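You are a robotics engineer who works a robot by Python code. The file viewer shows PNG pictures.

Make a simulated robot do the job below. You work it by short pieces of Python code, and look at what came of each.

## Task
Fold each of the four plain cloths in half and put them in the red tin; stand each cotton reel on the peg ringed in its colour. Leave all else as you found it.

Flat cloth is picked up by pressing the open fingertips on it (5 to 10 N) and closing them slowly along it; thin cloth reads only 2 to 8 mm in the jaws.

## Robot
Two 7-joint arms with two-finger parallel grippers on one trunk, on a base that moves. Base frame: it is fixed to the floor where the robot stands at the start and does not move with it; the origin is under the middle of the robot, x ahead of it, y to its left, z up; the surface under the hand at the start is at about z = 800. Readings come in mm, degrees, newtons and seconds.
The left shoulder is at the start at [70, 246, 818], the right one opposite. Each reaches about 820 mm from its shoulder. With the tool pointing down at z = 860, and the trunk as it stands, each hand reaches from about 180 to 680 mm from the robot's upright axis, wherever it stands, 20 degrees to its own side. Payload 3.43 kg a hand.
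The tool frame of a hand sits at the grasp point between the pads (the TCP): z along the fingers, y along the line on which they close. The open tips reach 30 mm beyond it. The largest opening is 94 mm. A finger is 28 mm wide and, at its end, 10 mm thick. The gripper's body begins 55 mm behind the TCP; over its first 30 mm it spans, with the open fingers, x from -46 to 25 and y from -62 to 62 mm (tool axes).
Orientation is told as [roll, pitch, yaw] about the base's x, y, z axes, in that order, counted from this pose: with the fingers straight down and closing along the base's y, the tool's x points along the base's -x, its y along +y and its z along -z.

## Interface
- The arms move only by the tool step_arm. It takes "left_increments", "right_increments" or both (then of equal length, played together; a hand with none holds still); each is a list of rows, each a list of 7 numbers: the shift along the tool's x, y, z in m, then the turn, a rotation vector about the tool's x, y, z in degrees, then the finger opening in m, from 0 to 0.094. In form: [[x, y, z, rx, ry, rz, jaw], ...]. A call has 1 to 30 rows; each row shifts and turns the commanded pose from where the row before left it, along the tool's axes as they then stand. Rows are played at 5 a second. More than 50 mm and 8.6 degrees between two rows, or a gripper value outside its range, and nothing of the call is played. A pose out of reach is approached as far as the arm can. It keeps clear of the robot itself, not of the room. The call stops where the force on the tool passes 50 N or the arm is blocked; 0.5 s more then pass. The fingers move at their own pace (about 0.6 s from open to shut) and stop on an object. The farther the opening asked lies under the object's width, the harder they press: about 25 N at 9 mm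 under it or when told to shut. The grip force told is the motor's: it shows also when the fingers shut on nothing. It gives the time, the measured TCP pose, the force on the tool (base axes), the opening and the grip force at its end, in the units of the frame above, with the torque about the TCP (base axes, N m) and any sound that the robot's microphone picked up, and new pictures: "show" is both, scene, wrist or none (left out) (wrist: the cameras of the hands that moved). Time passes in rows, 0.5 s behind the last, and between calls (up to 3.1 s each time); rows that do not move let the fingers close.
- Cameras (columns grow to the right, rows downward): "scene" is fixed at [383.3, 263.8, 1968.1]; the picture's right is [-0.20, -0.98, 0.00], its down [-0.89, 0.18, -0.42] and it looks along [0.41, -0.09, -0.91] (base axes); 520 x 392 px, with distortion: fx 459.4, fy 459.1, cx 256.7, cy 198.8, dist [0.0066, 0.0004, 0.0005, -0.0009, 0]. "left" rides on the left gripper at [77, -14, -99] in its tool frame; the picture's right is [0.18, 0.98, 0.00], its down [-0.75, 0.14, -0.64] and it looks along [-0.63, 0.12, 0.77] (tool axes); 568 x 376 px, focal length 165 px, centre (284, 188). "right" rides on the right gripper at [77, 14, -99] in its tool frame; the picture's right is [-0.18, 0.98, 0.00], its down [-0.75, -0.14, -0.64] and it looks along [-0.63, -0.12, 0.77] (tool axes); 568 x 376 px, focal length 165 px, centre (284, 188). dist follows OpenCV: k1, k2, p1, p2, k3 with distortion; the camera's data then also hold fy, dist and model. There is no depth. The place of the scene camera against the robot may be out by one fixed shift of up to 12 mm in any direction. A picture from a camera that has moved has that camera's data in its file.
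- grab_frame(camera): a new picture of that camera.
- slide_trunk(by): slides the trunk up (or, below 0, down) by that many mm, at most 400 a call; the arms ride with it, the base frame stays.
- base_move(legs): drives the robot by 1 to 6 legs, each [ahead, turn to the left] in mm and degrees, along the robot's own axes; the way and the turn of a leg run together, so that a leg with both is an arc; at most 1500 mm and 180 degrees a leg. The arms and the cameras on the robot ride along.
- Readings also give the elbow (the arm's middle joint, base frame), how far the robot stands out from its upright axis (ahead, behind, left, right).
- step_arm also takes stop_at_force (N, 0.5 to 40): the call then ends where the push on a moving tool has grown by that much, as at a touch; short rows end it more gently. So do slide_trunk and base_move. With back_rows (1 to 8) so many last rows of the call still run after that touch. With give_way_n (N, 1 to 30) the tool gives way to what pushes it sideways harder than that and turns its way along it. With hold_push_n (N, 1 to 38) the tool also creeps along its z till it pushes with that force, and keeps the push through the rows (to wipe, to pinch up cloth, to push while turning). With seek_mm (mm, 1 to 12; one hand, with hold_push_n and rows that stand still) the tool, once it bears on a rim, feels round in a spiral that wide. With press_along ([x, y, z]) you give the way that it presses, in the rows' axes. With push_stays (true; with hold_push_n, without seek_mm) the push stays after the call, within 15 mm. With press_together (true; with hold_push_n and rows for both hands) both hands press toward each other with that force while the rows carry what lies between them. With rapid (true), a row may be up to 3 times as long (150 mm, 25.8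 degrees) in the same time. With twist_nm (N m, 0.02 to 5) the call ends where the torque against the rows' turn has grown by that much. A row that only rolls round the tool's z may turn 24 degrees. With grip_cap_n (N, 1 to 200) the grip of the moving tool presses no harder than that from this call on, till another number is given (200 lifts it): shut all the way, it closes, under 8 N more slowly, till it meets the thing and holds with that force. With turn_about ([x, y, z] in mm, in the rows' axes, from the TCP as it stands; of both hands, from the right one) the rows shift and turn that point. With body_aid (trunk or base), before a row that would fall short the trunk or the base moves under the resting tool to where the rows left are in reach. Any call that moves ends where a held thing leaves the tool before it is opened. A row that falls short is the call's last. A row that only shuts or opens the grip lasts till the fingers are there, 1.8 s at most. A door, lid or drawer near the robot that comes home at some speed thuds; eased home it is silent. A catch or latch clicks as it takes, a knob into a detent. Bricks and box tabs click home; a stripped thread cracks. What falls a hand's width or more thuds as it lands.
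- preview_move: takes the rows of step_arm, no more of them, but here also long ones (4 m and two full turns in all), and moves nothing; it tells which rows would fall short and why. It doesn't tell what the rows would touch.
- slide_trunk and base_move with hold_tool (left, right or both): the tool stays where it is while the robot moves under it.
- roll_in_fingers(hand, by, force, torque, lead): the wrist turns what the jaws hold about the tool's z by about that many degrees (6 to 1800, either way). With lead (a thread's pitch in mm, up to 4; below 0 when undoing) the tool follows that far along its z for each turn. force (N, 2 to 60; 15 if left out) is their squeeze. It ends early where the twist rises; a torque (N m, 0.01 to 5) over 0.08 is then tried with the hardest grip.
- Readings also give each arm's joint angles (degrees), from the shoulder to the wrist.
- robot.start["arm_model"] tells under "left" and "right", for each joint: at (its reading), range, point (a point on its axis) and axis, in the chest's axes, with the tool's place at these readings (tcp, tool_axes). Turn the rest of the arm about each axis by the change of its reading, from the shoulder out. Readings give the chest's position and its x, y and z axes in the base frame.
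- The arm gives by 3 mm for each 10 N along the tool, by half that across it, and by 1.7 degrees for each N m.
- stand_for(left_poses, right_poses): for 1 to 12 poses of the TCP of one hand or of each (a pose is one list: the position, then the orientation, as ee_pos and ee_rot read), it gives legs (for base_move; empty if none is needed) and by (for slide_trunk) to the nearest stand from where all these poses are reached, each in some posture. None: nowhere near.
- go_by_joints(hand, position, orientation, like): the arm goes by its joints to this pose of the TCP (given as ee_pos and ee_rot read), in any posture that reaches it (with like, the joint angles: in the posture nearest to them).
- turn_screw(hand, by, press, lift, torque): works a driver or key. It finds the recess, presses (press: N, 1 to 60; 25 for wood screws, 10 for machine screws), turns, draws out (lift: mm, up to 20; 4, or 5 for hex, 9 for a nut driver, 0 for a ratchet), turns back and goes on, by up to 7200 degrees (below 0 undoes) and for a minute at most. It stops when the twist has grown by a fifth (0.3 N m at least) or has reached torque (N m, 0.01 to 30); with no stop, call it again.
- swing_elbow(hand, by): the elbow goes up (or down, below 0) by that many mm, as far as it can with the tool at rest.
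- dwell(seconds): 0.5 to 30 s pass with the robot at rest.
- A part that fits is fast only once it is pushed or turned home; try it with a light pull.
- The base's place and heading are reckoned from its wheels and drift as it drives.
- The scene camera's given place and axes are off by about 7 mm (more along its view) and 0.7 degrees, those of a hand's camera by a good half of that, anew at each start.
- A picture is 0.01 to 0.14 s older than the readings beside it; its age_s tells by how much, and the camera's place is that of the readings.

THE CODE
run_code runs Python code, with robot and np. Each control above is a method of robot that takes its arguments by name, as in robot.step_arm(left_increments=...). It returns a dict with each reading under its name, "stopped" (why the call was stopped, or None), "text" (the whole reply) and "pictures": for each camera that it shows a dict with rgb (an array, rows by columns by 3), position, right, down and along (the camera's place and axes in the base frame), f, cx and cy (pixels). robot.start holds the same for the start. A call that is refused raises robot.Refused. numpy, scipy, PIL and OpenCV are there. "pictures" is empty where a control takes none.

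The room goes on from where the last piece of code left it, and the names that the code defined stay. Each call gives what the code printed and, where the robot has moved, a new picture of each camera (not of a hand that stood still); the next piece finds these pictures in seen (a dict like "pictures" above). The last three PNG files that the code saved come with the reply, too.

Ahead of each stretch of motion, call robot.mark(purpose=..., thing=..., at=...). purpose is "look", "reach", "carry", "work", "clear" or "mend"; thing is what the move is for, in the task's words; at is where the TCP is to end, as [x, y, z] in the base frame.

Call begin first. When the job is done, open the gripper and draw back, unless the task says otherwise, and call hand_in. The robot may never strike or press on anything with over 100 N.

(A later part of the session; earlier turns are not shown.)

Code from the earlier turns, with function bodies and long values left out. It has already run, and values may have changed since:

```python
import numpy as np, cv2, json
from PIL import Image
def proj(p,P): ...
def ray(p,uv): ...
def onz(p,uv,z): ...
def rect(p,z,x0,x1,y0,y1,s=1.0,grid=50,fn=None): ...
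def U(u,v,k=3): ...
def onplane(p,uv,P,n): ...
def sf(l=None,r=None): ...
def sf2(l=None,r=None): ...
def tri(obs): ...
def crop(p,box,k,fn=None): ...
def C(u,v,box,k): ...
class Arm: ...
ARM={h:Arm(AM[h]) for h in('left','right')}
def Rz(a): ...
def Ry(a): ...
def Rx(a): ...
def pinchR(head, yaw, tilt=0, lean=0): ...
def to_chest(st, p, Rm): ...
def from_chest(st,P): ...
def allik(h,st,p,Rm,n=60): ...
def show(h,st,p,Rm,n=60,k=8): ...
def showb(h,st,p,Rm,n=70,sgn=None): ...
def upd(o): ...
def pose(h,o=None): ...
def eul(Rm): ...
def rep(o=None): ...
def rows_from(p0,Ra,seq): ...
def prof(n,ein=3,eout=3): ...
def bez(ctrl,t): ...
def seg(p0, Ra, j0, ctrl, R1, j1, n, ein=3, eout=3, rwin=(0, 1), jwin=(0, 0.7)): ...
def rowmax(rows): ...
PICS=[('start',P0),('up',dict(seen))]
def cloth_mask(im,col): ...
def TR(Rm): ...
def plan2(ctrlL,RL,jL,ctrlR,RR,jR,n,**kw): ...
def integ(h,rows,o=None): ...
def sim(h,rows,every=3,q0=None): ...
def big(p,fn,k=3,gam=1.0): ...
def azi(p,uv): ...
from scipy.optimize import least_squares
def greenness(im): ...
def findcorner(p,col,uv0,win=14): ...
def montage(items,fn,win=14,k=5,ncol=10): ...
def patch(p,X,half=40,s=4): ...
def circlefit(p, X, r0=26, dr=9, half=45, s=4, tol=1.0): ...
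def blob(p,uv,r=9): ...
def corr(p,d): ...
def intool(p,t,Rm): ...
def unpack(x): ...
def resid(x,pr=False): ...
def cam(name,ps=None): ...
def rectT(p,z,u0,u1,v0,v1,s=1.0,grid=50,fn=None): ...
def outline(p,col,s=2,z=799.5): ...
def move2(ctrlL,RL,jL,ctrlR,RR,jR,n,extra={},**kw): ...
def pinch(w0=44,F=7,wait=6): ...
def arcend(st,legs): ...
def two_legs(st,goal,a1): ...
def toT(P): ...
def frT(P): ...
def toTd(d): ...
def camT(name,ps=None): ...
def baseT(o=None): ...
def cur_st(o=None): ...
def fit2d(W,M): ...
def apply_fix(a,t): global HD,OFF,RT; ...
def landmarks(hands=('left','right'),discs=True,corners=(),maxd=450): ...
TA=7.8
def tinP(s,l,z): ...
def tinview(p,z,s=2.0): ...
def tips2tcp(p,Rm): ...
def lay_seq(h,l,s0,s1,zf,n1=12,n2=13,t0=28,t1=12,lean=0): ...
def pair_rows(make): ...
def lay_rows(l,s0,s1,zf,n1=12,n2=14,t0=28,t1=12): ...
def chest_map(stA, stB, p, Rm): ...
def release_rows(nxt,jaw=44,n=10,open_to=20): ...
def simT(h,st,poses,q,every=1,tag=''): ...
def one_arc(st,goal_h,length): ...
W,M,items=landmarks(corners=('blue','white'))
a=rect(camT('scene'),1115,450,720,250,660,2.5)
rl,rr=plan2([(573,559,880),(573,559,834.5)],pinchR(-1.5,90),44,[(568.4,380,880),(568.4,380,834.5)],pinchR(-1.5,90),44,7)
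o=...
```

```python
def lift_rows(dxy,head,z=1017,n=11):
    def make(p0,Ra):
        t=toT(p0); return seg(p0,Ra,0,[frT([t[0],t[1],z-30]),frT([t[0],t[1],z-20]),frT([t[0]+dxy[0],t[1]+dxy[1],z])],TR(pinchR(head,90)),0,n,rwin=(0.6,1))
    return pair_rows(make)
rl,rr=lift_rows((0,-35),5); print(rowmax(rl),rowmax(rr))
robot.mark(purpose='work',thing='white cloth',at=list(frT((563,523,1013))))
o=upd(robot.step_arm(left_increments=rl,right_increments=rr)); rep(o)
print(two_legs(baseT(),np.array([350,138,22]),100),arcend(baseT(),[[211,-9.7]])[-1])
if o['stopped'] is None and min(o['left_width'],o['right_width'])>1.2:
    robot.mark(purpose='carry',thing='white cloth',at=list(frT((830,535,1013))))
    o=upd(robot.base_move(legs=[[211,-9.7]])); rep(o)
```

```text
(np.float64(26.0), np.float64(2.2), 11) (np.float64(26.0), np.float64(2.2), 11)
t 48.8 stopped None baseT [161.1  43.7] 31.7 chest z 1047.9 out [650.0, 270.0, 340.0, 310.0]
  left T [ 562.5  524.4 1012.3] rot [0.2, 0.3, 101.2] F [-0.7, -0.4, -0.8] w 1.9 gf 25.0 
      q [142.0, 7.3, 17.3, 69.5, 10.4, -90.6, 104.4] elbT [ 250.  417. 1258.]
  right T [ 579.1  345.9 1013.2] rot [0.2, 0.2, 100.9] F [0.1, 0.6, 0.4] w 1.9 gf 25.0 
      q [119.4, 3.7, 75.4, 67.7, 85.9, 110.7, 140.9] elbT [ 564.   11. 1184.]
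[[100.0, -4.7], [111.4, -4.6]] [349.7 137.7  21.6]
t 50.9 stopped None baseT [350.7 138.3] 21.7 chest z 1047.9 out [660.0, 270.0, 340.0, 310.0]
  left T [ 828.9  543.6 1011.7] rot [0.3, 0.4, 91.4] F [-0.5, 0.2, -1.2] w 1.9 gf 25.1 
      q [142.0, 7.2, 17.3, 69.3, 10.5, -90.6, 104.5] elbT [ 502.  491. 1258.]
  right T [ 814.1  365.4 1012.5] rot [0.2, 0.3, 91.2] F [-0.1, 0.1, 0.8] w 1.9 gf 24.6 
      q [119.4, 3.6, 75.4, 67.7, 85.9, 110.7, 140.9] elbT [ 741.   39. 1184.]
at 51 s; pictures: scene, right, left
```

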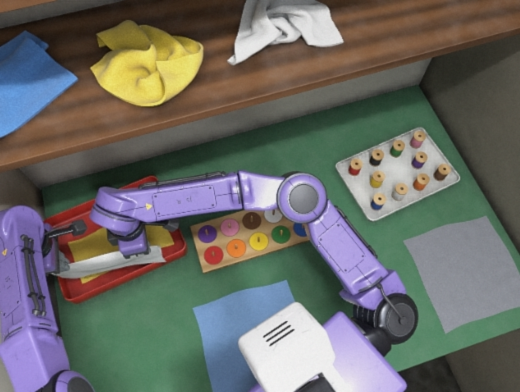

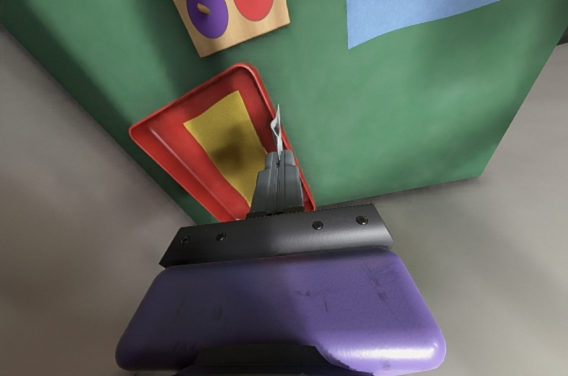

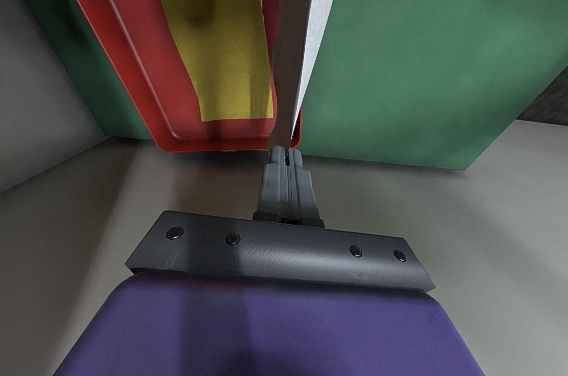

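```python
Image.fromarray(np.hstack([tinview(camT('left'),849),tinview(camT('right'),849)])).save('t3.png')
def lay_rows(l,s0,s1,zf,n1=11,n2=14,t0=28,t1=12):
    R1=pinchR(TA,90,t0); R2=pinchR(TA,90,t1)
    def make(p0,Ra):
        c=[tips2tcp(tinP(s0+8,l,max(zf+190,995)),R1),tips2tcp(tinP(s0,l,zf+124),R1)]
        a=seg(p0,Ra,0,[frT(x) for x in c],TR(R1),0,n1,eout=3,rwin=(0,0.8))
        c=[tips2tcp(tinP(s0-47,l,zf+93),R1),tips2tcp(tinP(s1,l,zf+12),R2)]
        return a+seg(a[-1][0],a[-1][1],0,[frT(x) for x in c],TR(R2),0,n2,ein=1,eout=3,rwin=(0.2,1))
    return pair_rows(make)
rl,rr=lay_rows(-7,92,-42,805)
print(rowmax(rl),rowmax(rr)); sim('left',rl,4); sim('right',rr,4); print(robot.preview_move(left_increments=rl,right_increments=rr)['text'])
```

```text
(np.float64(26.3), np.float64(5.0), 25) (np.float64(31.5), np.float64(5.0), 25)
   left 0 True [142.   7.  17.  69.  10. -90. 104.] elb [ 505.  492. 1256.] wr [ 832.  545. 1202.] tcp [ 834.  544. 1012.]
   left 4 True [134.   3.  18.  58.   7. -75. 104.] elb [ 534.  484. 1231.] wr [ 863.  541. 1196.] tcp [ 914.  544. 1012.]
   left 8 True [120.  -2.  16.  42.   4. -61. 105.] elb [ 579.  472. 1170.] wr [ 908.  531. 1139.] tcp [997. 543. 971.]
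   left 12 True [124.  -1.  15.  53.   2. -52. 103.] elb [ 570.  475. 1185.] wr [ 893.  529. 1112.] tcp [982. 541. 944.]
   left 16 True [129.   0.  14.  66.   0. -47. 103.] elb [ 556.  477. 1206.] wr [ 865.  525. 1083.] tcp [938. 535. 908.]
   left 20 True [130.   1.  12.  74.   0. -48. 103.] elb [ 552.  479. 1211.] wr [ 845.  522. 1052.] tcp [896. 529. 869.]
   left 24 True [130.   1.  12.  78.   0. -48. 103.] elb [ 552.  479. 1210.] wr [ 834.  521. 1032.] tcp [873. 526. 846.]
   right 0 True [119.   3.  75.  67.  85. 110. 140.] elb [ 742.   40. 1184.] wr [ 818.  366. 1203.] tcp [ 820.  365. 1013.]
   right 4 True [118.   1.  69.  56.  78. 102. 129.] elb [ 742.   52. 1174.] wr [ 870.  362. 1194.] tcp [ 920.  366. 1010.]
   right 8 True [109.  -2.  66.  42.  72.  87. 122.] elb [ 750.   72. 1131.] wr [ 933.  354. 1139.] tcp [1021.  366.  971.]
   right 12 True [109.   1.  66.  51.  70.  84. 130.] elb [ 759.   56. 1130.] wr [ 918.  352. 1112.] tcp [1006.  364.  944.]
   right 16 True [109.   5.  66.  63.  71.  84. 136.] elb [ 767.   39. 1129.] wr [ 889.  348. 1083.] tcp [962. 358. 908.]
   right 20 True [106.   7.  67.  70.  73.  85. 140.] elb [ 773.   30. 1118.] wr [ 869.  345. 1052.] tcp [920. 352. 869.]
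   right 24 True [104.   8.  67.  73.  74.  85. 141.] elb [ 777.   27. 1109.] wr [ 858.  344. 1032.] tcp [897. 349. 846.]
every row is in reach
at 53 s; pictures: scene, t3.png
```

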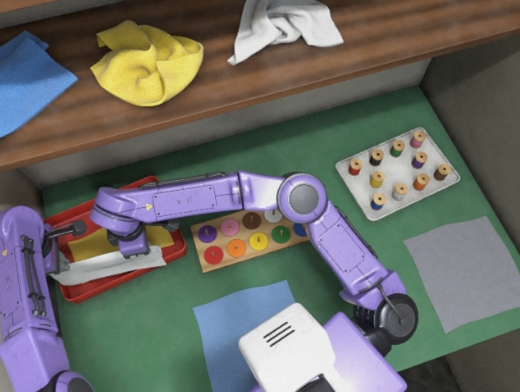

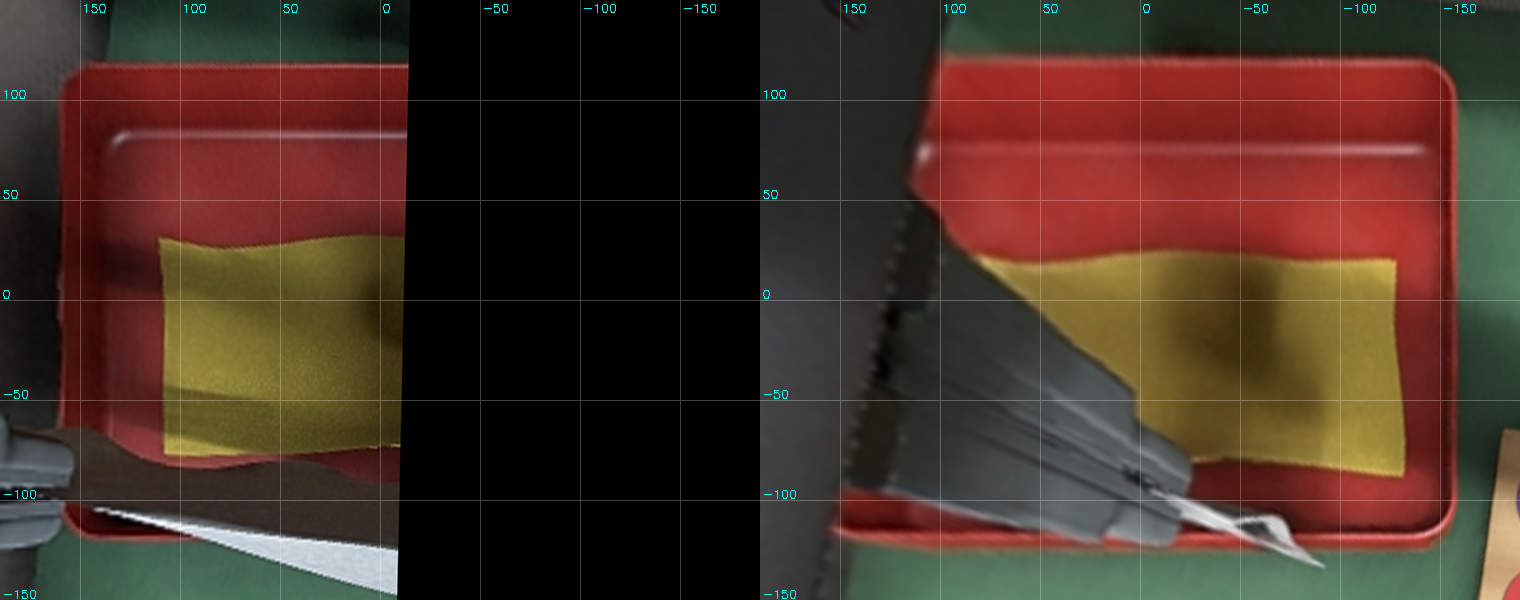

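```python
rl,rr=lay_rows(-7,88,-45,805,n1=12)
robot.mark(purpose='carry',thing='white cloth',at=list(frT(tinP(-51,82,846))))
o=upd(robot.step_arm(left_increments=rl,right_increments=rr)); rep(o)
```

```text
t 58.8 stopped None baseT [350.7 138.3] 21.7 chest z 1047.5 out [660.0, 270.0, 310.0, 340.0]
  left T [869.1 525.8 846.9] rot [-12.0, -0.1, 103.8] F [-1.3, -0.5, 0.0] w 1.9 gf 24.9 
      q [130.4, 0.3, 11.2, 78.9, 1.2, -47.1, 102.5] elbT [ 550.  476. 1213.]
  right T [893.1 348.  846.7] rot [-12.1, -0.2, 103.7] F [0.1, -0.1, 1.2] w 1.9 gf 24.9 
      q [104.0, 8.6, 67.9, 73.7, 72.5, 85.7, 142.2] elbT [ 777.   24. 1107.]
at 59 s; pictures: scene, right, left
```

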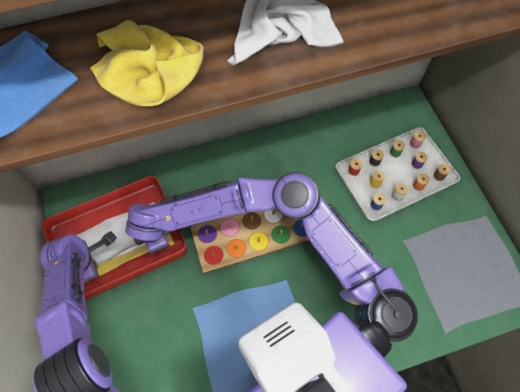

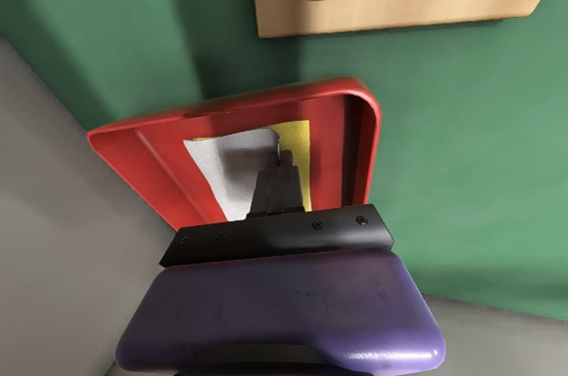

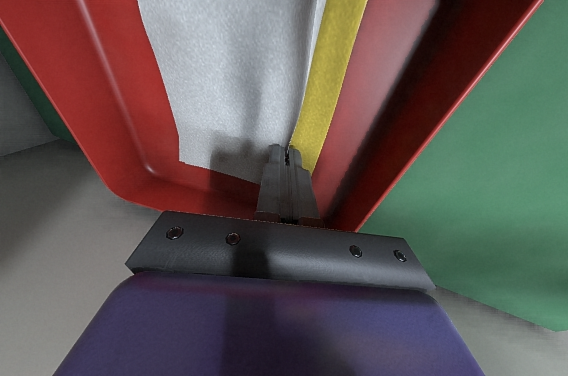

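```python
stA=cur_st(); legs=[[-262,-13.0]]; e=arcend(baseT(),legs)[-1]; stB=(*e,stA[3])
pre={'left':(np.array([578,277,925.]),pinchR(-1.7,90)),'right':(np.array([572,90,925.]),pinchR(-1.7,90))}
nxt={h:chest_map(stA,stB,*pre[h]) for h in pre}; print(e,{h:nxt[h][0] for h in nxt})
rl,rr=release_rows(nxt,n=9); print(rowmax(rl),rowmax(rr))
ql=sim('left',rl,4); qr=sim('right',rr,2)
simT('left',stB,[((574,276,830),pinchR(-1.6,90)),((574,276,1011),pinchR(0,90))],ql)
simT('right',stB,[((568,90,830),pinchR(-1.6,90)),((568,90,1011),pinchR(0,90))],qr)
pv=robot.preview_move(left_increments=rl,right_increments=rr)['text']; print(pv)
```

```text
[98.  71.3  8.3] {'left': array([771.5, 447.6, 925. ]), 'right': array([808.2, 264.2, 925. ])}
(np.float64(22.0), np.float64(2.5), 14) (np.float64(21.4), np.float64(2.5), 14)
   left 0 True [130.   0.  11.  79.   1. -47. 102.] elb [ 550.  477. 1213.] wr [ 830.  520. 1033.] tcp [869. 526. 847.]
   left 4 True [134.   1.  11.  82.   1. -48. 103.] elb [ 540.  476. 1227.] wr [ 821.  519. 1049.] tcp [860. 525. 863.]
   left 8 True [144.  -0.  13.  89.   5. -56. 109.] elb [ 508.  456. 1266.] wr [ 800.  491. 1104.] tcp [825. 494. 915.]
   left 12 True [151.  -3.  16.  98.  10. -63. 116.] elb [ 485.  434. 1288.] wr [ 773.  450. 1115.] tcp [774. 450. 925.]
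   left 13 True [152.  -3.  16.  98.  11. -63. 116.] elb [ 484.  433. 1288.] wr [ 771.  448. 1115.] tcp [771. 448. 925.]
   right 0 True [104.   9.  68.  74.  72.  86. 142.] elb [ 777.   24. 1107.] wr [ 854.  342. 1032.] tcp [893. 348. 847.]
   right 2 True [104.   9.  68.  74.  72.  86. 143.] elb [ 777.   23. 1108.] wr [ 852.  342. 1033.] tcp [891. 348. 848.]
   right 4 True [106.   9.  68.  76.  73.  87. 143.] elb [ 776.   20. 1117.] wr [ 845.  341. 1048.] tcp [884. 347. 863.]
   right 6 True [109.  11.  69.  79.  74.  90. 142.] elb [ 774.   10. 1134.] wr [ 839.  335. 1077.] tcp [878. 341. 891.]
   right 8 True [113.  16.  71.  86.  77.  94. 140.] elb [ 775.  -17. 1149.] wr [ 829.  311. 1103.] tcp [855. 315. 915.]
   right 10 True [114.  22.  72.  94.  80.  96. 139.] elb [ 776.  -48. 1155.] wr [ 817.  283. 1113.] tcp [827. 284. 923.]
   right 12 True [115.  26.  72.  98.  82.  97. 138.] elb [ 776.  -66. 1155.] wr [ 809.  266. 1115.] tcp [810. 266. 925.]
   right 13 True [115.  26.  73.  99.  82.  97. 138.] elb [ 776.  -68. 1155.] wr [ 808.  264. 1115.] tcp [808. 264. 925.]
    left 0 True [141.  -6.  14. 100.   5. -48. 112.] elb [ 337.  320. 1254.] wr [ 574.  276. 1020.]
    left 1 True [159.  -1.  17.  94.  17. -78. 122.] elb [ 260.  330. 1308.] wr [ 574.  276. 1201.]
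    right 0 True [106.  25.  68. 101.  76.  87. 146.] elb [ 481. -221. 1111.] wr [ 568.   90. 1020.]
    right 1 True [124.  25.  75.  94.  87. 107. 129.] elb [ 446. -223. 1196.] wr [ 568.   90. 1201.]
every row is in reach
at 59 s; pictures: scene
```

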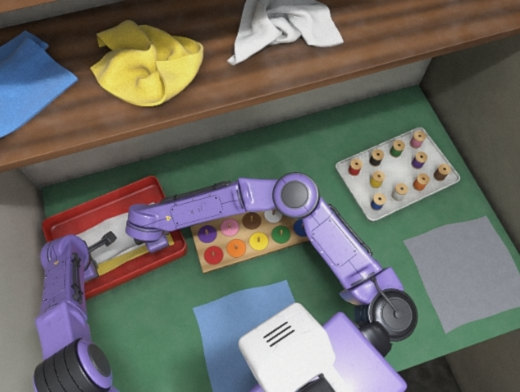

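```python
legs=[[-305,-13.0]]; e=arcend(baseT(),legs)[-1]; stB=(*e,stA[3])
nxt={h:chest_map(stA,stB,*pre[h]) for h in pre}; print(e,{h:nxt[h][0] for h in nxt})
rl,rr=release_rows(nxt,n=8)
robot.mark(purpose='clear',thing='white cloth',at=list(frT(nxt['left'][0])))
o=upd(robot.step_arm(left_increments=rl,right_increments=rr,show='wrist')); rep(o)
Image.fromarray(np.hstack([tinview(camT('left',o['pictures']),806),tinview(camT('right',o['pictures']),806)])).save('t4.png')
if o['stopped'] is None:
    robot.mark(purpose='reach',thing='blue cloth',at=list(frT((574,276,830))))
    o=upd(robot.base_move(legs=legs)); rep(o)
```

```text
[56.5 60.3  8.3] {'left': array([809.3, 467.8, 925. ]), 'right': array([846.1, 284.3, 925. ])}
t 62.4 stopped None baseT [350.7 138.3] 21.7 chest z 1047.7 out [610.0, 270.0, 310.0, 400.0]
  left T [810.  467.8 925.4] rot [0.0, 0.2, 107.6] F [-0.7, -0.1, -1.0] w 44.0 gf 0.0 
      q [144.5, -2.3, 15.0, 87.0, 10.9, -68.3, 116.5] elbT [ 510.  445. 1267.]
  right T [846.3 284.8 925. ] rot [0.1, 0.2, 107.7] F [-0.1, 0.5, 0.8] w 44.2 gf 0.1 
      q [113.4, 20.9, 71.6, 87.3, 82.1, 98.9, 130.9] elbT [ 777.  -42. 1150.]
t 65.1 stopped None baseT [59.9 64.5] 8.8 chest z 1047.7 out [610.0, 270.0, 310.0, 400.0]
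  left T [578.6 280.2 925. ] rot [0.0, 0.2, 94.7] F [-0.7, 0.4, -1.4] w 44.0 gf 0.1 
      q [144.5, -2.2, 15.0, 87.1, 10.9, -68.3, 116.4] elbT [ 281.  325. 1267.]
  right T [573.5  93.4 925.4] rot [0.1, 0.3, 94.7] F [0.2, 0.4, 0.7] w 44.2 gf 0.1 
      q [113.4, 20.9, 71.6, 87.2, 82.1, 99.0, 130.8] elbT [ 433. -209. 1151.]
at 65 s; pictures: scene, right, left, t4.png
```

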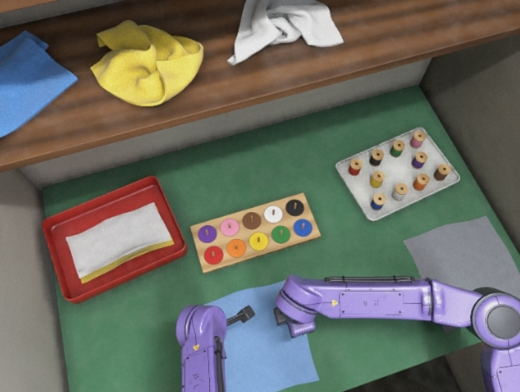

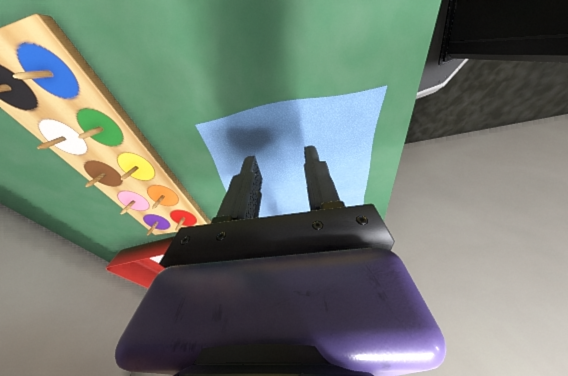

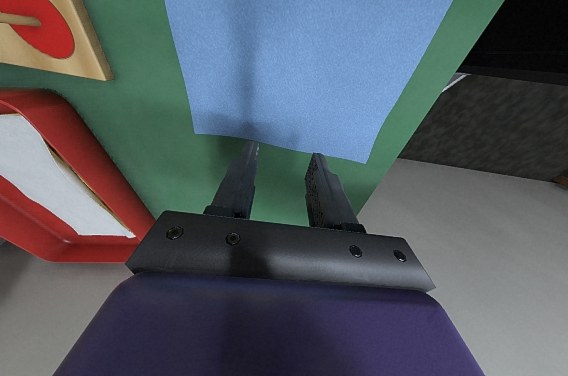

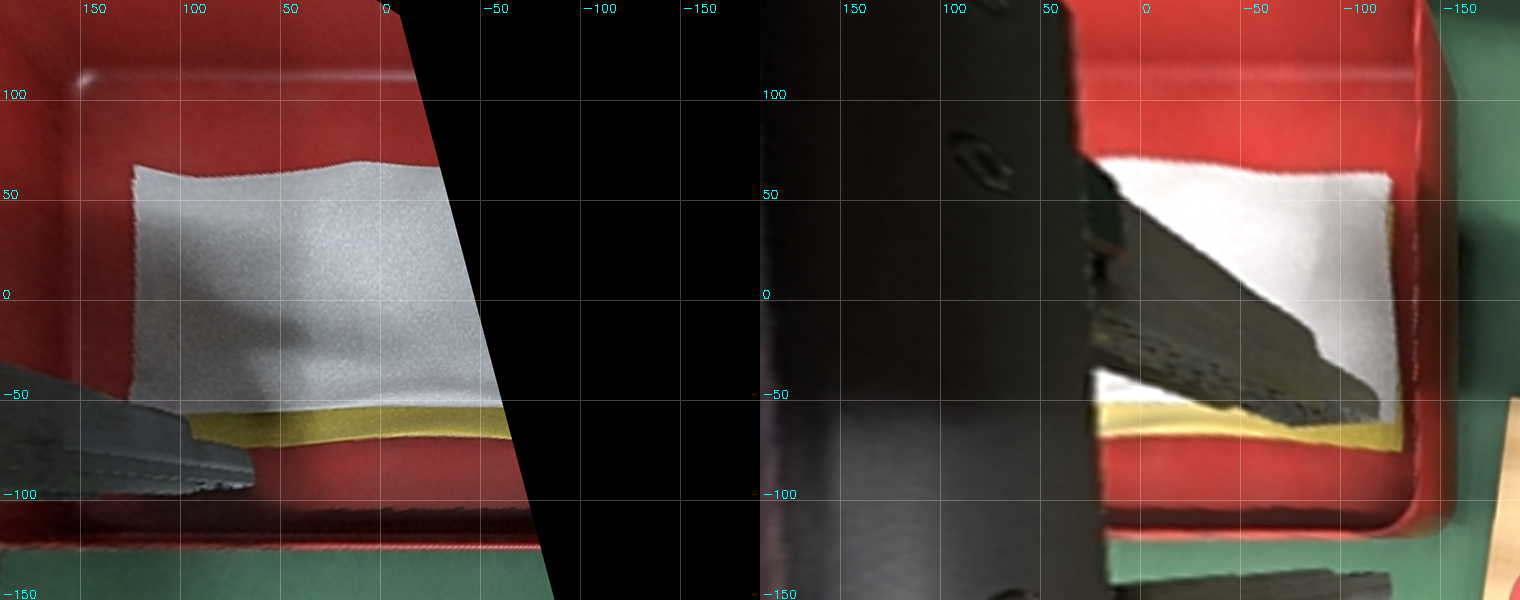

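```python
W,M,items=landmarks(corners=('blue','grey0','grey3'))
for w,m,i in zip(W,M,items): print(i[2],w[:2],(m-w)[:2])
montage(items,'m3.png')
Image.fromarray(np.hstack([rect(camT(h),799.5,400,740,10,350,2.2) for h in('left','right')])).save('b1.png')
```

```text
0l blue0 [696.7 308.8] [-2.2  3.4]
1l blue3 [444.  316.4] [-1.7  2.3]
2r blue1 [692.4  59.9] [-1.1  3.2]
3r blue2 [440.2  66.9] [-2.1  2.7]
4r blue3 [444.  316.4] [-5.5 16.6]
5r d_blue [809.2 -27.9] [-0.5  3.7]
6r d_brown [871.3  96.1] [-0.1  3.8]
7r d_green [809.2  34.3] [-0.4  3.6]
8r d_orange [809.5 158.5] [-0.6  3.7]
9r d_pink [871.4 158.4] [-0.   3.8]
10r d_purple [871.5 220.5] [0.1 3.9]
11r d_red [809.6 220.7] [-0.3  4.1]
12r d_white [871.1  34.4] [-0.3  3.6]
13r d_yellow [809.2  96.5] [-0.3  3.4]
at 65 s; pictures: m3.png, b1.png
```

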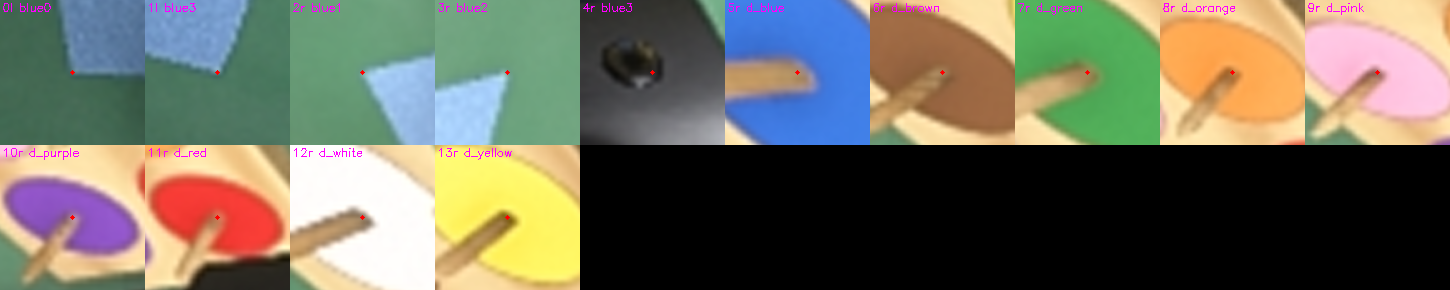

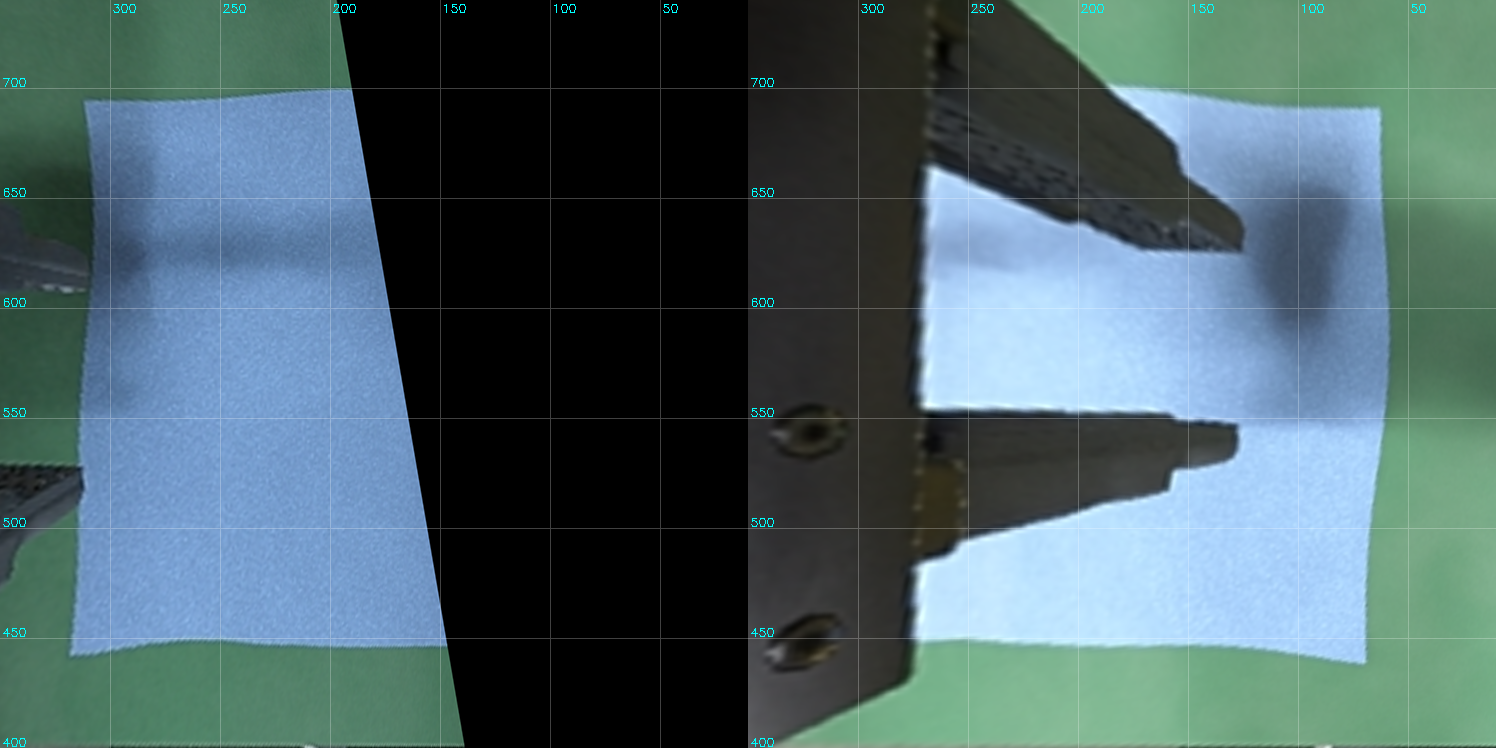

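```python
keep=[i for i in range(len(W)) if np.linalg.norm((M-W)[i])<8]
a_,t_,res=fit2d(W[keep],M[keep]); print(a_,t_,np.abs(res).max()); apply_fix(a_,t_)
PICS.append(('overB',dict(seen)))
o=move2([(573,276,880),(573,276,834.5)],pinchR(-1.6,90),44,[(568,90,880),(568,90,834.5)],pinchR(-1.6,90),44,6); rep(o)
if o['stopped'] is None:
    robot.mark(purpose='work',thing='blue cloth',at=list(frT((573,276,831))))
    o=pinch(wait=5); rep(o)
```

```text
0.16606877186212457 [-0.3  1.3  0. ] 1.520925031456386
t 66.8 stopped None baseT [60.4 63. ] 8.8 chest z 1047.8 out [600.0, 270.0, 310.0, 400.0]
  left T [573.1 275.9 834.9] rot [0.0, 0.2, 94.6] F [-0.9, 0.5, -0.2] w 44.0 gf 0.1 
      q [136.0, -4.8, 12.8, 90.1, 7.1, -53.9, 111.8] elbT [ 314.  315. 1235.]
  right T [567.6  89.9 834.6] rot [0.1, -0.1, 94.7] F [0.1, 0.1, 1.6] w 44.2 gf 0.0 
      q [104.3, 21.3, 69.0, 90.2, 77.7, 88.8, 138.5] elbT [ 445. -212. 1107.]
t 72.8 stopped None baseT [60.5 63.1] 8.8 chest z 1047.8 out [600.0, 270.0, 310.0, 400.0]
  left T [572.1 275.5 831.1] rot [-0.4, -0.1, 94.6] F [-0.5, -0.1, 6.4] w 1.9 gf 24.9 
      q [135.7, -5.4, 12.5, 90.3, 7.0, -52.7, 111.5] elbT [ 315.  313. 1233.]
  right T [566.1  89.8 831.6] rot [-0.3, -0.1, 94.6] F [-1.0, 0.8, 6.6] w 1.9 gf 24.6 
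      q [103.9, 21.3, 68.8, 90.5, 77.3, 88.3, 139.2] elbT [ 446. -212. 1105.]
at 73 s; pictures: scene, right, left
```

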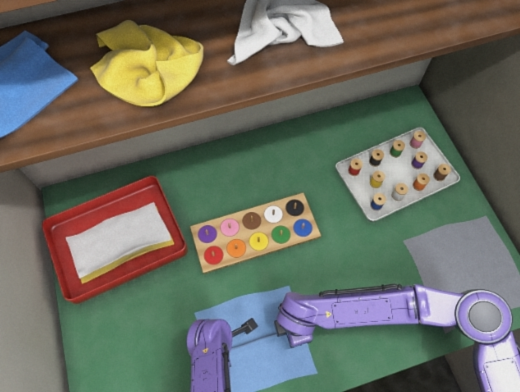

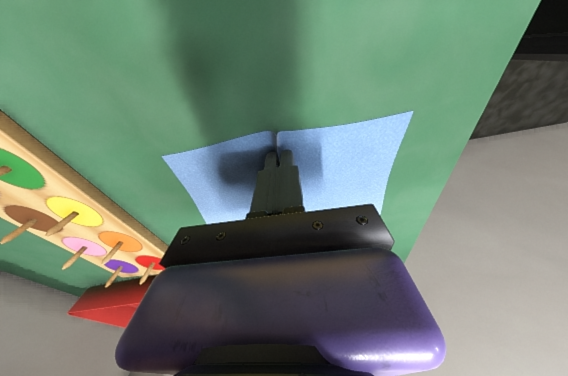

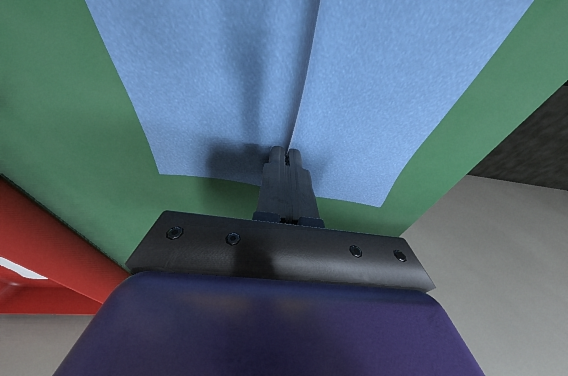

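```python
rl,rr=lift_rows((10,10),-3); print(rowmax(rl),rowmax(rr))
robot.mark(purpose='work',thing='blue cloth',at=list(frT((584,286,1013))))
o=upd(robot.step_arm(left_increments=rl,right_increments=rr)); rep(o)
legs=[[303,13.4]]; print(arcend(baseT(),legs)[-1])
if o['stopped'] is None and min(o['left_width'],o['right_width'])>1.2:
    robot.mark(purpose='carry',thing='blue cloth',at=list(frT((815,475,1013))))
    o=upd(robot.base_move(legs=legs)); rep(o)
```

```text
(np.float64(24.6), np.float64(0.5), 11) (np.float64(24.5), np.float64(0.5), 11)
t 75.6 stopped None baseT [60.4 63. ] 8.8 chest z 1048.2 out [620.0, 270.0, 310.0, 380.0]
  left T [ 586.   286.  1012.6] rot [0.4, 0.4, 93.4] F [-0.6, -0.8, -0.4] w 1.9 gf 24.8 
      q [149.3, -0.8, 15.4, 78.9, 17.5, -84.9, 119.3] elbT [ 264.  327. 1282.]
  right T [ 576.5  100.3 1013.3] rot [0.3, 0.0, 93.4] F [-0.5, 0.4, 0.6] w 1.9 gf 25.4 
      q [121.2, 17.0, 73.5, 78.8, 85.2, 109.7, 123.3] elbT [ 417. -194. 1189.]
[352.5 141.2  21.7]
t 78.1 stopped None baseT [339.6 137. ] 22.5 chest z 1048.1 out [620.0, 270.0, 310.0, 380.0]
  left T [ 801.4  483.2 1012.1] rot [0.4, 0.1, 107.1] F [-0.2, -1.1, -1.4] w 1.9 gf 25.3 
      q [149.4, -0.9, 15.3, 79.0, 17.4, -84.9, 119.3] elbT [ 478.  444. 1283.]
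  right T [ 837.6  300.1 1013. ] rot [0.4, 0.0, 107.2] F [-0.6, 1.5, 0.7] w 1.9 gf 26.2 
      q [121.1, 17.1, 73.5, 78.8, 85.2, 109.7, 123.2] elbT [ 753.  -24. 1188.]
at 78 s; pictures: scene, right, left
```

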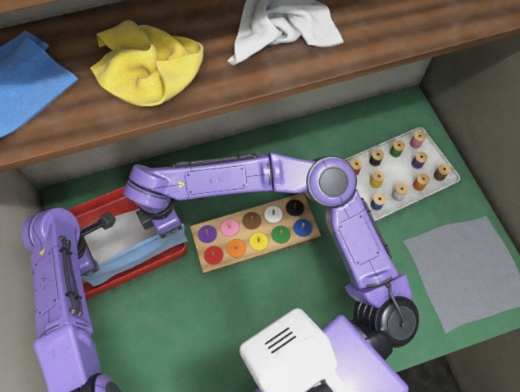

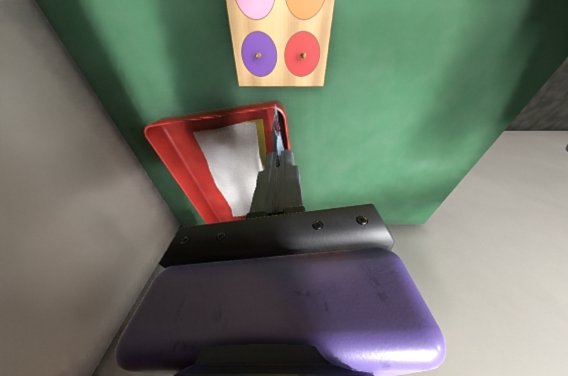

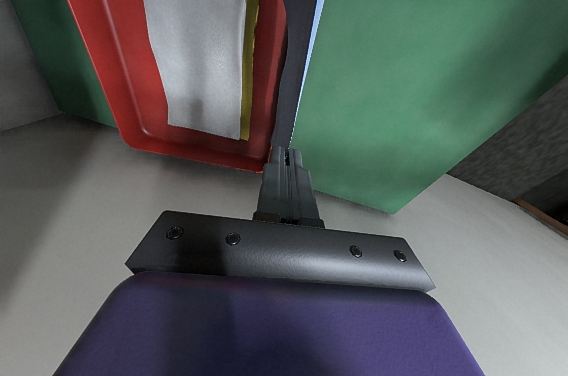

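```python
W,M,items=landmarks()
for w,m,i in zip(W,M,items): print(i[2],w[:2],(m-w)[:2])
Image.fromarray(np.hstack([tinview(camT('left'),849),tinview(camT('right'),849)])).save('t5.png')
rl,rr=lay_rows(-4,82,-52,808,n1=12)
print(rowmax(rl),rowmax(rr)); sim('left',rl,6); sim('right',rr,6); print(robot.preview_move(left_increments=rl,right_increments=rr)['text'])
```

```text
0r d_purple [871.5 220.5] [-2.2  1.1]
1r d_red [809.6 220.7] [-2.4  0.8]
(np.float64(26.1), np.float64(4.1), 26) (np.float64(24.8), np.float64(4.1), 26)
   left 0 True [149.  -1.  15.  78.  17. -84. 119.] elb [ 481.  445. 1281.] wr [ 805.  485. 1202.] tcp [ 806.  485. 1012.]
   left 6 True [133.  -2.  14.  55.  10. -66. 107.] elb [ 536.  462. 1224.] wr [ 864.  519. 1184.] tcp [ 933.  529. 1008.]
   left 12 True [120.  -3.  13.  44.   7. -58. 102.] elb [ 568.  470. 1168.] wr [ 894.  536. 1123.] tcp [982. 548. 955.]
   left 18 True [129.  -1.  11.  67.   4. -48. 100.] elb [ 544.  472. 1208.] wr [ 849.  530. 1079.] tcp [916. 539. 901.]
   left 24 True [130.  -1.  10.  77.   4. -48. 100.] elb [ 542.  474. 1211.] wr [ 824.  526. 1036.] tcp [864. 532. 851.]
   left 25 True [130.  -1.  10.  77.   4. -48. 100.] elb [ 542.  474. 1211.] wr [ 823.  526. 1035.] tcp [862. 532. 849.]
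   right 0 True [121.  17.  73.  78.  85. 109. 123.] elb [ 753.  -22. 1188.] wr [ 841.  302. 1203.] tcp [ 842.  302. 1013.]
   right 6 True [117.   6.  69.  58.  74.  95. 123.] elb [ 748.   31. 1169.] wr [ 892.  334. 1185.] tcp [ 961.  344. 1008.]
   right 12 True [108.   1.  67.  48.  69.  85. 127.] elb [ 751.   60. 1129.] wr [ 919.  351. 1123.] tcp [1008.  363.  955.]
   right 18 True [108.   8.  67.  67.  70.  86. 138.] elb [ 764.   31. 1127.] wr [ 874.  345. 1079.] tcp [942. 354. 901.]
   right 24 True [104.  10.  68.  74.  72.  86. 142.] elb [ 772.   23. 1109.] wr [ 849.  341. 1036.] tcp [889. 347. 851.]
   right 25 True [104.  10.  68.  74.  72.  86. 142.] elb [ 772.   23. 1108.] wr [ 848.  341. 1035.] tcp [888. 347. 849.]
every row is in reach
at 80 s; pictures: scene, t5.png
```

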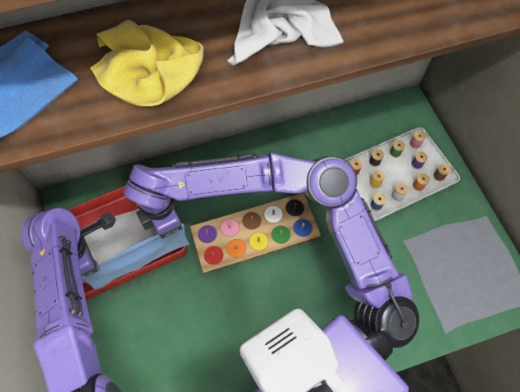

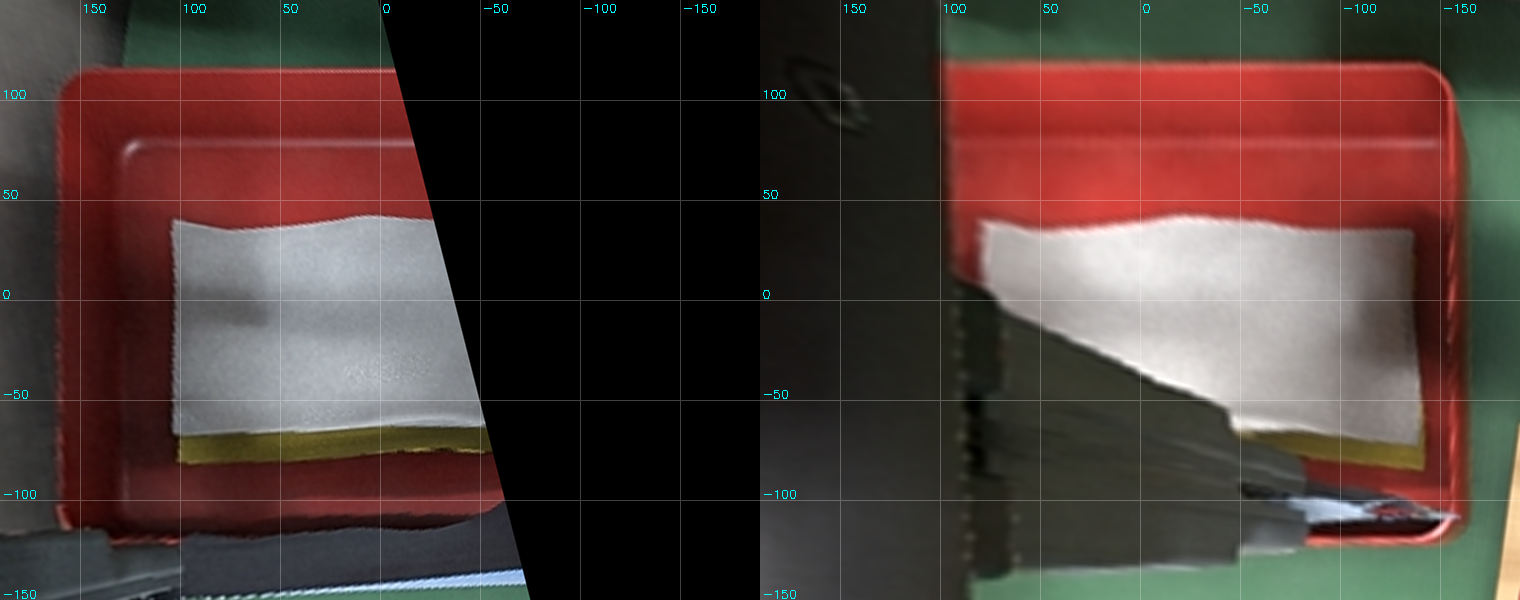

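```python
apply_fix(0,np.array([-2.3,1.0,0]))
rl,rr=lay_rows(-5,89,-39,807,n1=12)
pv=robot.preview_move(left_increments=rl,right_increments=rr)['text']; print(pv)
if pv.startswith('every row'):
    robot.mark(purpose='carry',thing='blue cloth',at=list(frT(tinP(-45,88,848))))
    o=upd(robot.step_arm(left_increments=rl,right_increments=rr)); rep(o)
```

```text
every row is in reach
t 85.8 stopped None baseT [341.9 136. ] 22.5 chest z 1048.9 out [680.0, 270.0, 310.0, 340.0]
  left T [874.6 531.9 848.8] rot [-11.8, -0.1, 103.9] F [-0.8, -0.8, -0.8] w 1.9 gf 25.1 
      q [127.5, -1.5, 10.0, 73.0, 5.3, -50.4, 100.5] elbT [ 549.  472. 1202.]
  right T [900.2 347.2 848.9] rot [-12.0, 0.1, 104.1] F [0.2, 0.6, 1.5] w 1.9 gf 25.0 
      q [103.0, 9.0, 68.5, 71.0, 71.7, 86.9, 139.4] elbT [ 773.   25. 1104.]
at 86 s; pictures: scene, right, left
```

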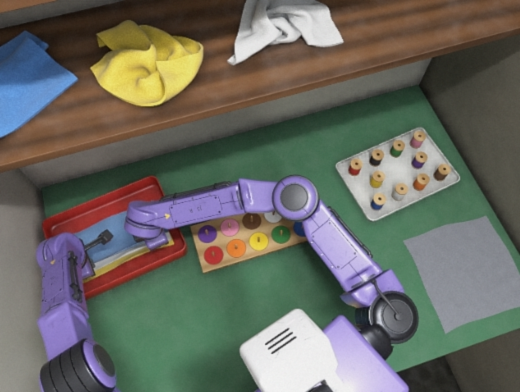

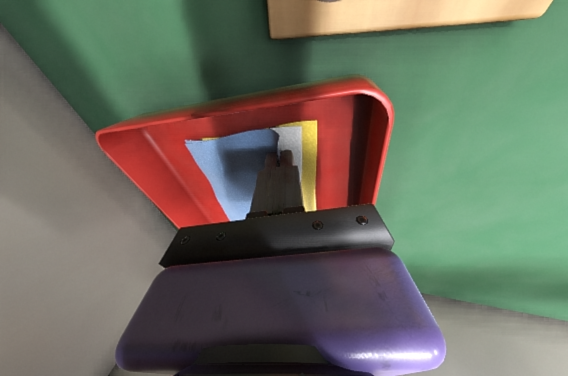

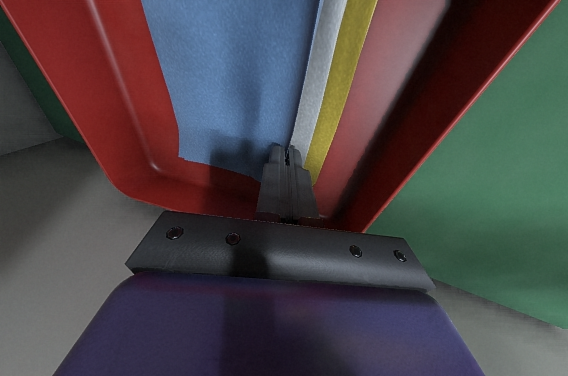

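```python
stA=cur_st(); legs=two_legs(baseT(),np.array([160,22,-55]),0)
f=lambda z:(arcend(baseT(),[[z[0],0],[z[1],-55-baseT()[2]]])[-1,:2]-[160,22])
z=least_squares(f,[-250,50]).x; legs=[[round(float(z[0])),0],[round(float(z[1])),round(float(-55-baseT()[2]),1)]]
e=arcend(baseT(),legs)[-1]; stG=(*e,stA[3]); print(legs,e)
pre={'left':(np.array([655,-402,930.]),pinchR(-88,90)),'right':(np.array([471,-408.4,930.]),pinchR(-88,90))}
nxt={h:chest_map(stA,stG,*pre[h]) for h in pre}; print({h:nxt[h][0] for h in nxt})
rl,rr=release_rows(nxt,n=7); print(rowmax(rl),rowmax(rr))
ql=sim('left',rl,4); qr=sim('right',rr,4)
simT('left',stG,[((666,-398,830),pinchR(-92.2,90)),((650,-398,1011),pinchR(-85,90))],ql)
simT('right',stG,[((482,-391,830),pinchR(-92.2,90)),((467,-414,1011),pinchR(-85,90))],qr)
print(robot.preview_move(left_increments=rl,right_increments=rr)['text'])
for h,q in(('left',ql),('right',qr)):
    pts=ARM[h].fk(q)[2][[1,3,5]]; allp=np.array([from_chest((*s,stA[3]),pts) for s in arcend(baseT(),legs)])
    print(h,'v min',allp[:,:,1].min(0),'v max',allp[:,:,1].max(0),'u max',allp[:,:,0].max(0))
```

```text
[[-259, 0], [65, -77.0]] [159.5  22.  -55. ]
{'left': array([867.5, 525.3, 930. ]), 'right': array([833.2, 344.5, 930. ])}
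(np.float64(14.0), np.float64(6.2), 12) (np.float64(20.8), np.float64(6.3), 12)
   left 0 True [127.  -2.  10.  73.   5. -51. 101.] elb [ 550.  471. 1202.] wr [ 836.  526. 1035.] tcp [875. 532. 849.]
   left 4 True [131.  -1.  10.  76.   5. -51. 101.] elb [ 540.  470. 1216.] wr [ 827.  525. 1051.] tcp [866. 531. 865.]
   left 8 True [130.   0.  14.  66.   8. -72.  97.] elb [ 540.  476. 1214.] wr [ 852.  529. 1102.] tcp [866. 529. 913.]
   left 11 True [128.   0.  16.  59.  11. -83.  96.] elb [ 547.  475. 1205.] wr [ 867.  525. 1120.] tcp [867. 525. 930.]
   right 0 True [103.   9.  69.  71.  72.  87. 139.] elb [ 774.   25. 1104.] wr [ 861.  342. 1035.] tcp [900. 347. 849.]
   right 4 True [105.  10.  69.  73.  72.  88. 140.] elb [ 773.   21. 1114.] wr [ 852.  341. 1051.] tcp [891. 346. 865.]
   right 8 True [110.  10.  73.  73.  78.  99. 145.] elb [ 766.   20. 1140.] wr [ 845.  345. 1113.] tcp [859. 345. 924.]
   right 11 True [110.  10.  75.  75.  81. 102. 152.] elb [ 766.   16. 1141.] wr [ 833.  345. 1120.] tcp [833. 344. 930.]
    left 0 True [119.   1.  15.  60.   4. -71.  87.] elb [ 551. -116. 1162.] wr [ 666. -398. 1020.]
    left 1 True [134.  -0.  17.  55.  17. -96. 103.] elb [ 525.  -88. 1228.] wr [ 650. -398. 1201.]
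    right 0 True [100.   8.  72.  76.  77.  92. 165.] elb [ 155. -418. 1090.] wr [ 482. -391. 1020.]
    right 1 True [118.   9.  75.  69.  84. 111. 141.] elb [ 132. -399. 1180.] wr [ 467. -414. 1201.]
every row is in reach
left v min [ 106.   -99.9 -402. ] v max [385.8 470.4 518.7] u max [401.4 546.1 854.4]
right v min [-215.5 -415.5 -408.4] v max [-70.9   9.9 338. ] u max [486.8 750.9 819.4]
at 86 s; pictures: scene
```

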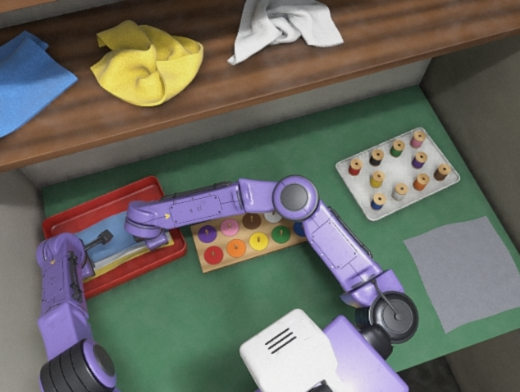

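```python
robot.mark(purpose='clear',thing='blue cloth',at=list(frT(nxt['left'][0])))
o=upd(robot.step_arm(left_increments=rl,right_increments=rr,show='wrist')); rep(o)
Image.fromarray(np.hstack([tinview(camT('left',o['pictures']),808),tinview(camT('right',o['pictures']),808)])).save('t6.png')
if o['stopped'] is None:
    robot.mark(purpose='reach',thing='grey cloth',at=list(frT((666,-398,830))))
    o=upd(robot.base_move(legs=legs)); rep(o)
```

```text
t 89.0 stopped None baseT [341.8 136.1] 22.5 chest z 1048.9 out [690.0, 270.0, 310.0, 340.0]
  left T [867.3 525.7 930.2] rot [-0.4, -0.2, 85.7] F [-1.5, 0.0, -1.3] w 43.1 gf 0.1 
      q [128.6, -0.3, 15.3, 59.9, 11.0, -82.5, 95.2] elbT [ 546.  473. 1207.]
  right T [832.7 344.1 930.1] rot [0.1, -0.4, 85.1] F [0.4, -0.1, 0.8] w 43.0 gf 0.1 
      q [109.8, 10.8, 75.1, 75.5, 80.2, 101.6, 153.0] elbT [ 767.   14. 1140.]
t 94.4 stopped None baseT [151.2  18.2] -54.3 chest z 1048.9 out [690.0, 270.0, 310.0, 340.0]
  left T [ 656.5 -401.7  930. ] rot [-0.2, -0.1, 8.9] F [-0.7, 0.2, -1.0] w 43.1 gf 0.1 
      q [128.5, -0.3, 15.3, 59.9, 11.2, -82.7, 95.3] elbT [ 532. -101. 1207.]
  right T [ 472.1 -409.4  930. ] rot [-0.1, -0.1, 8.4] F [0.3, -0.1, 1.1] w 43.0 gf 0.1 
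      q [109.9, 10.5, 74.9, 75.3, 80.2, 101.8, 152.8] elbT [ 136. -420. 1141.]
at 94 s; pictures: scene, right, left, t6.png
```

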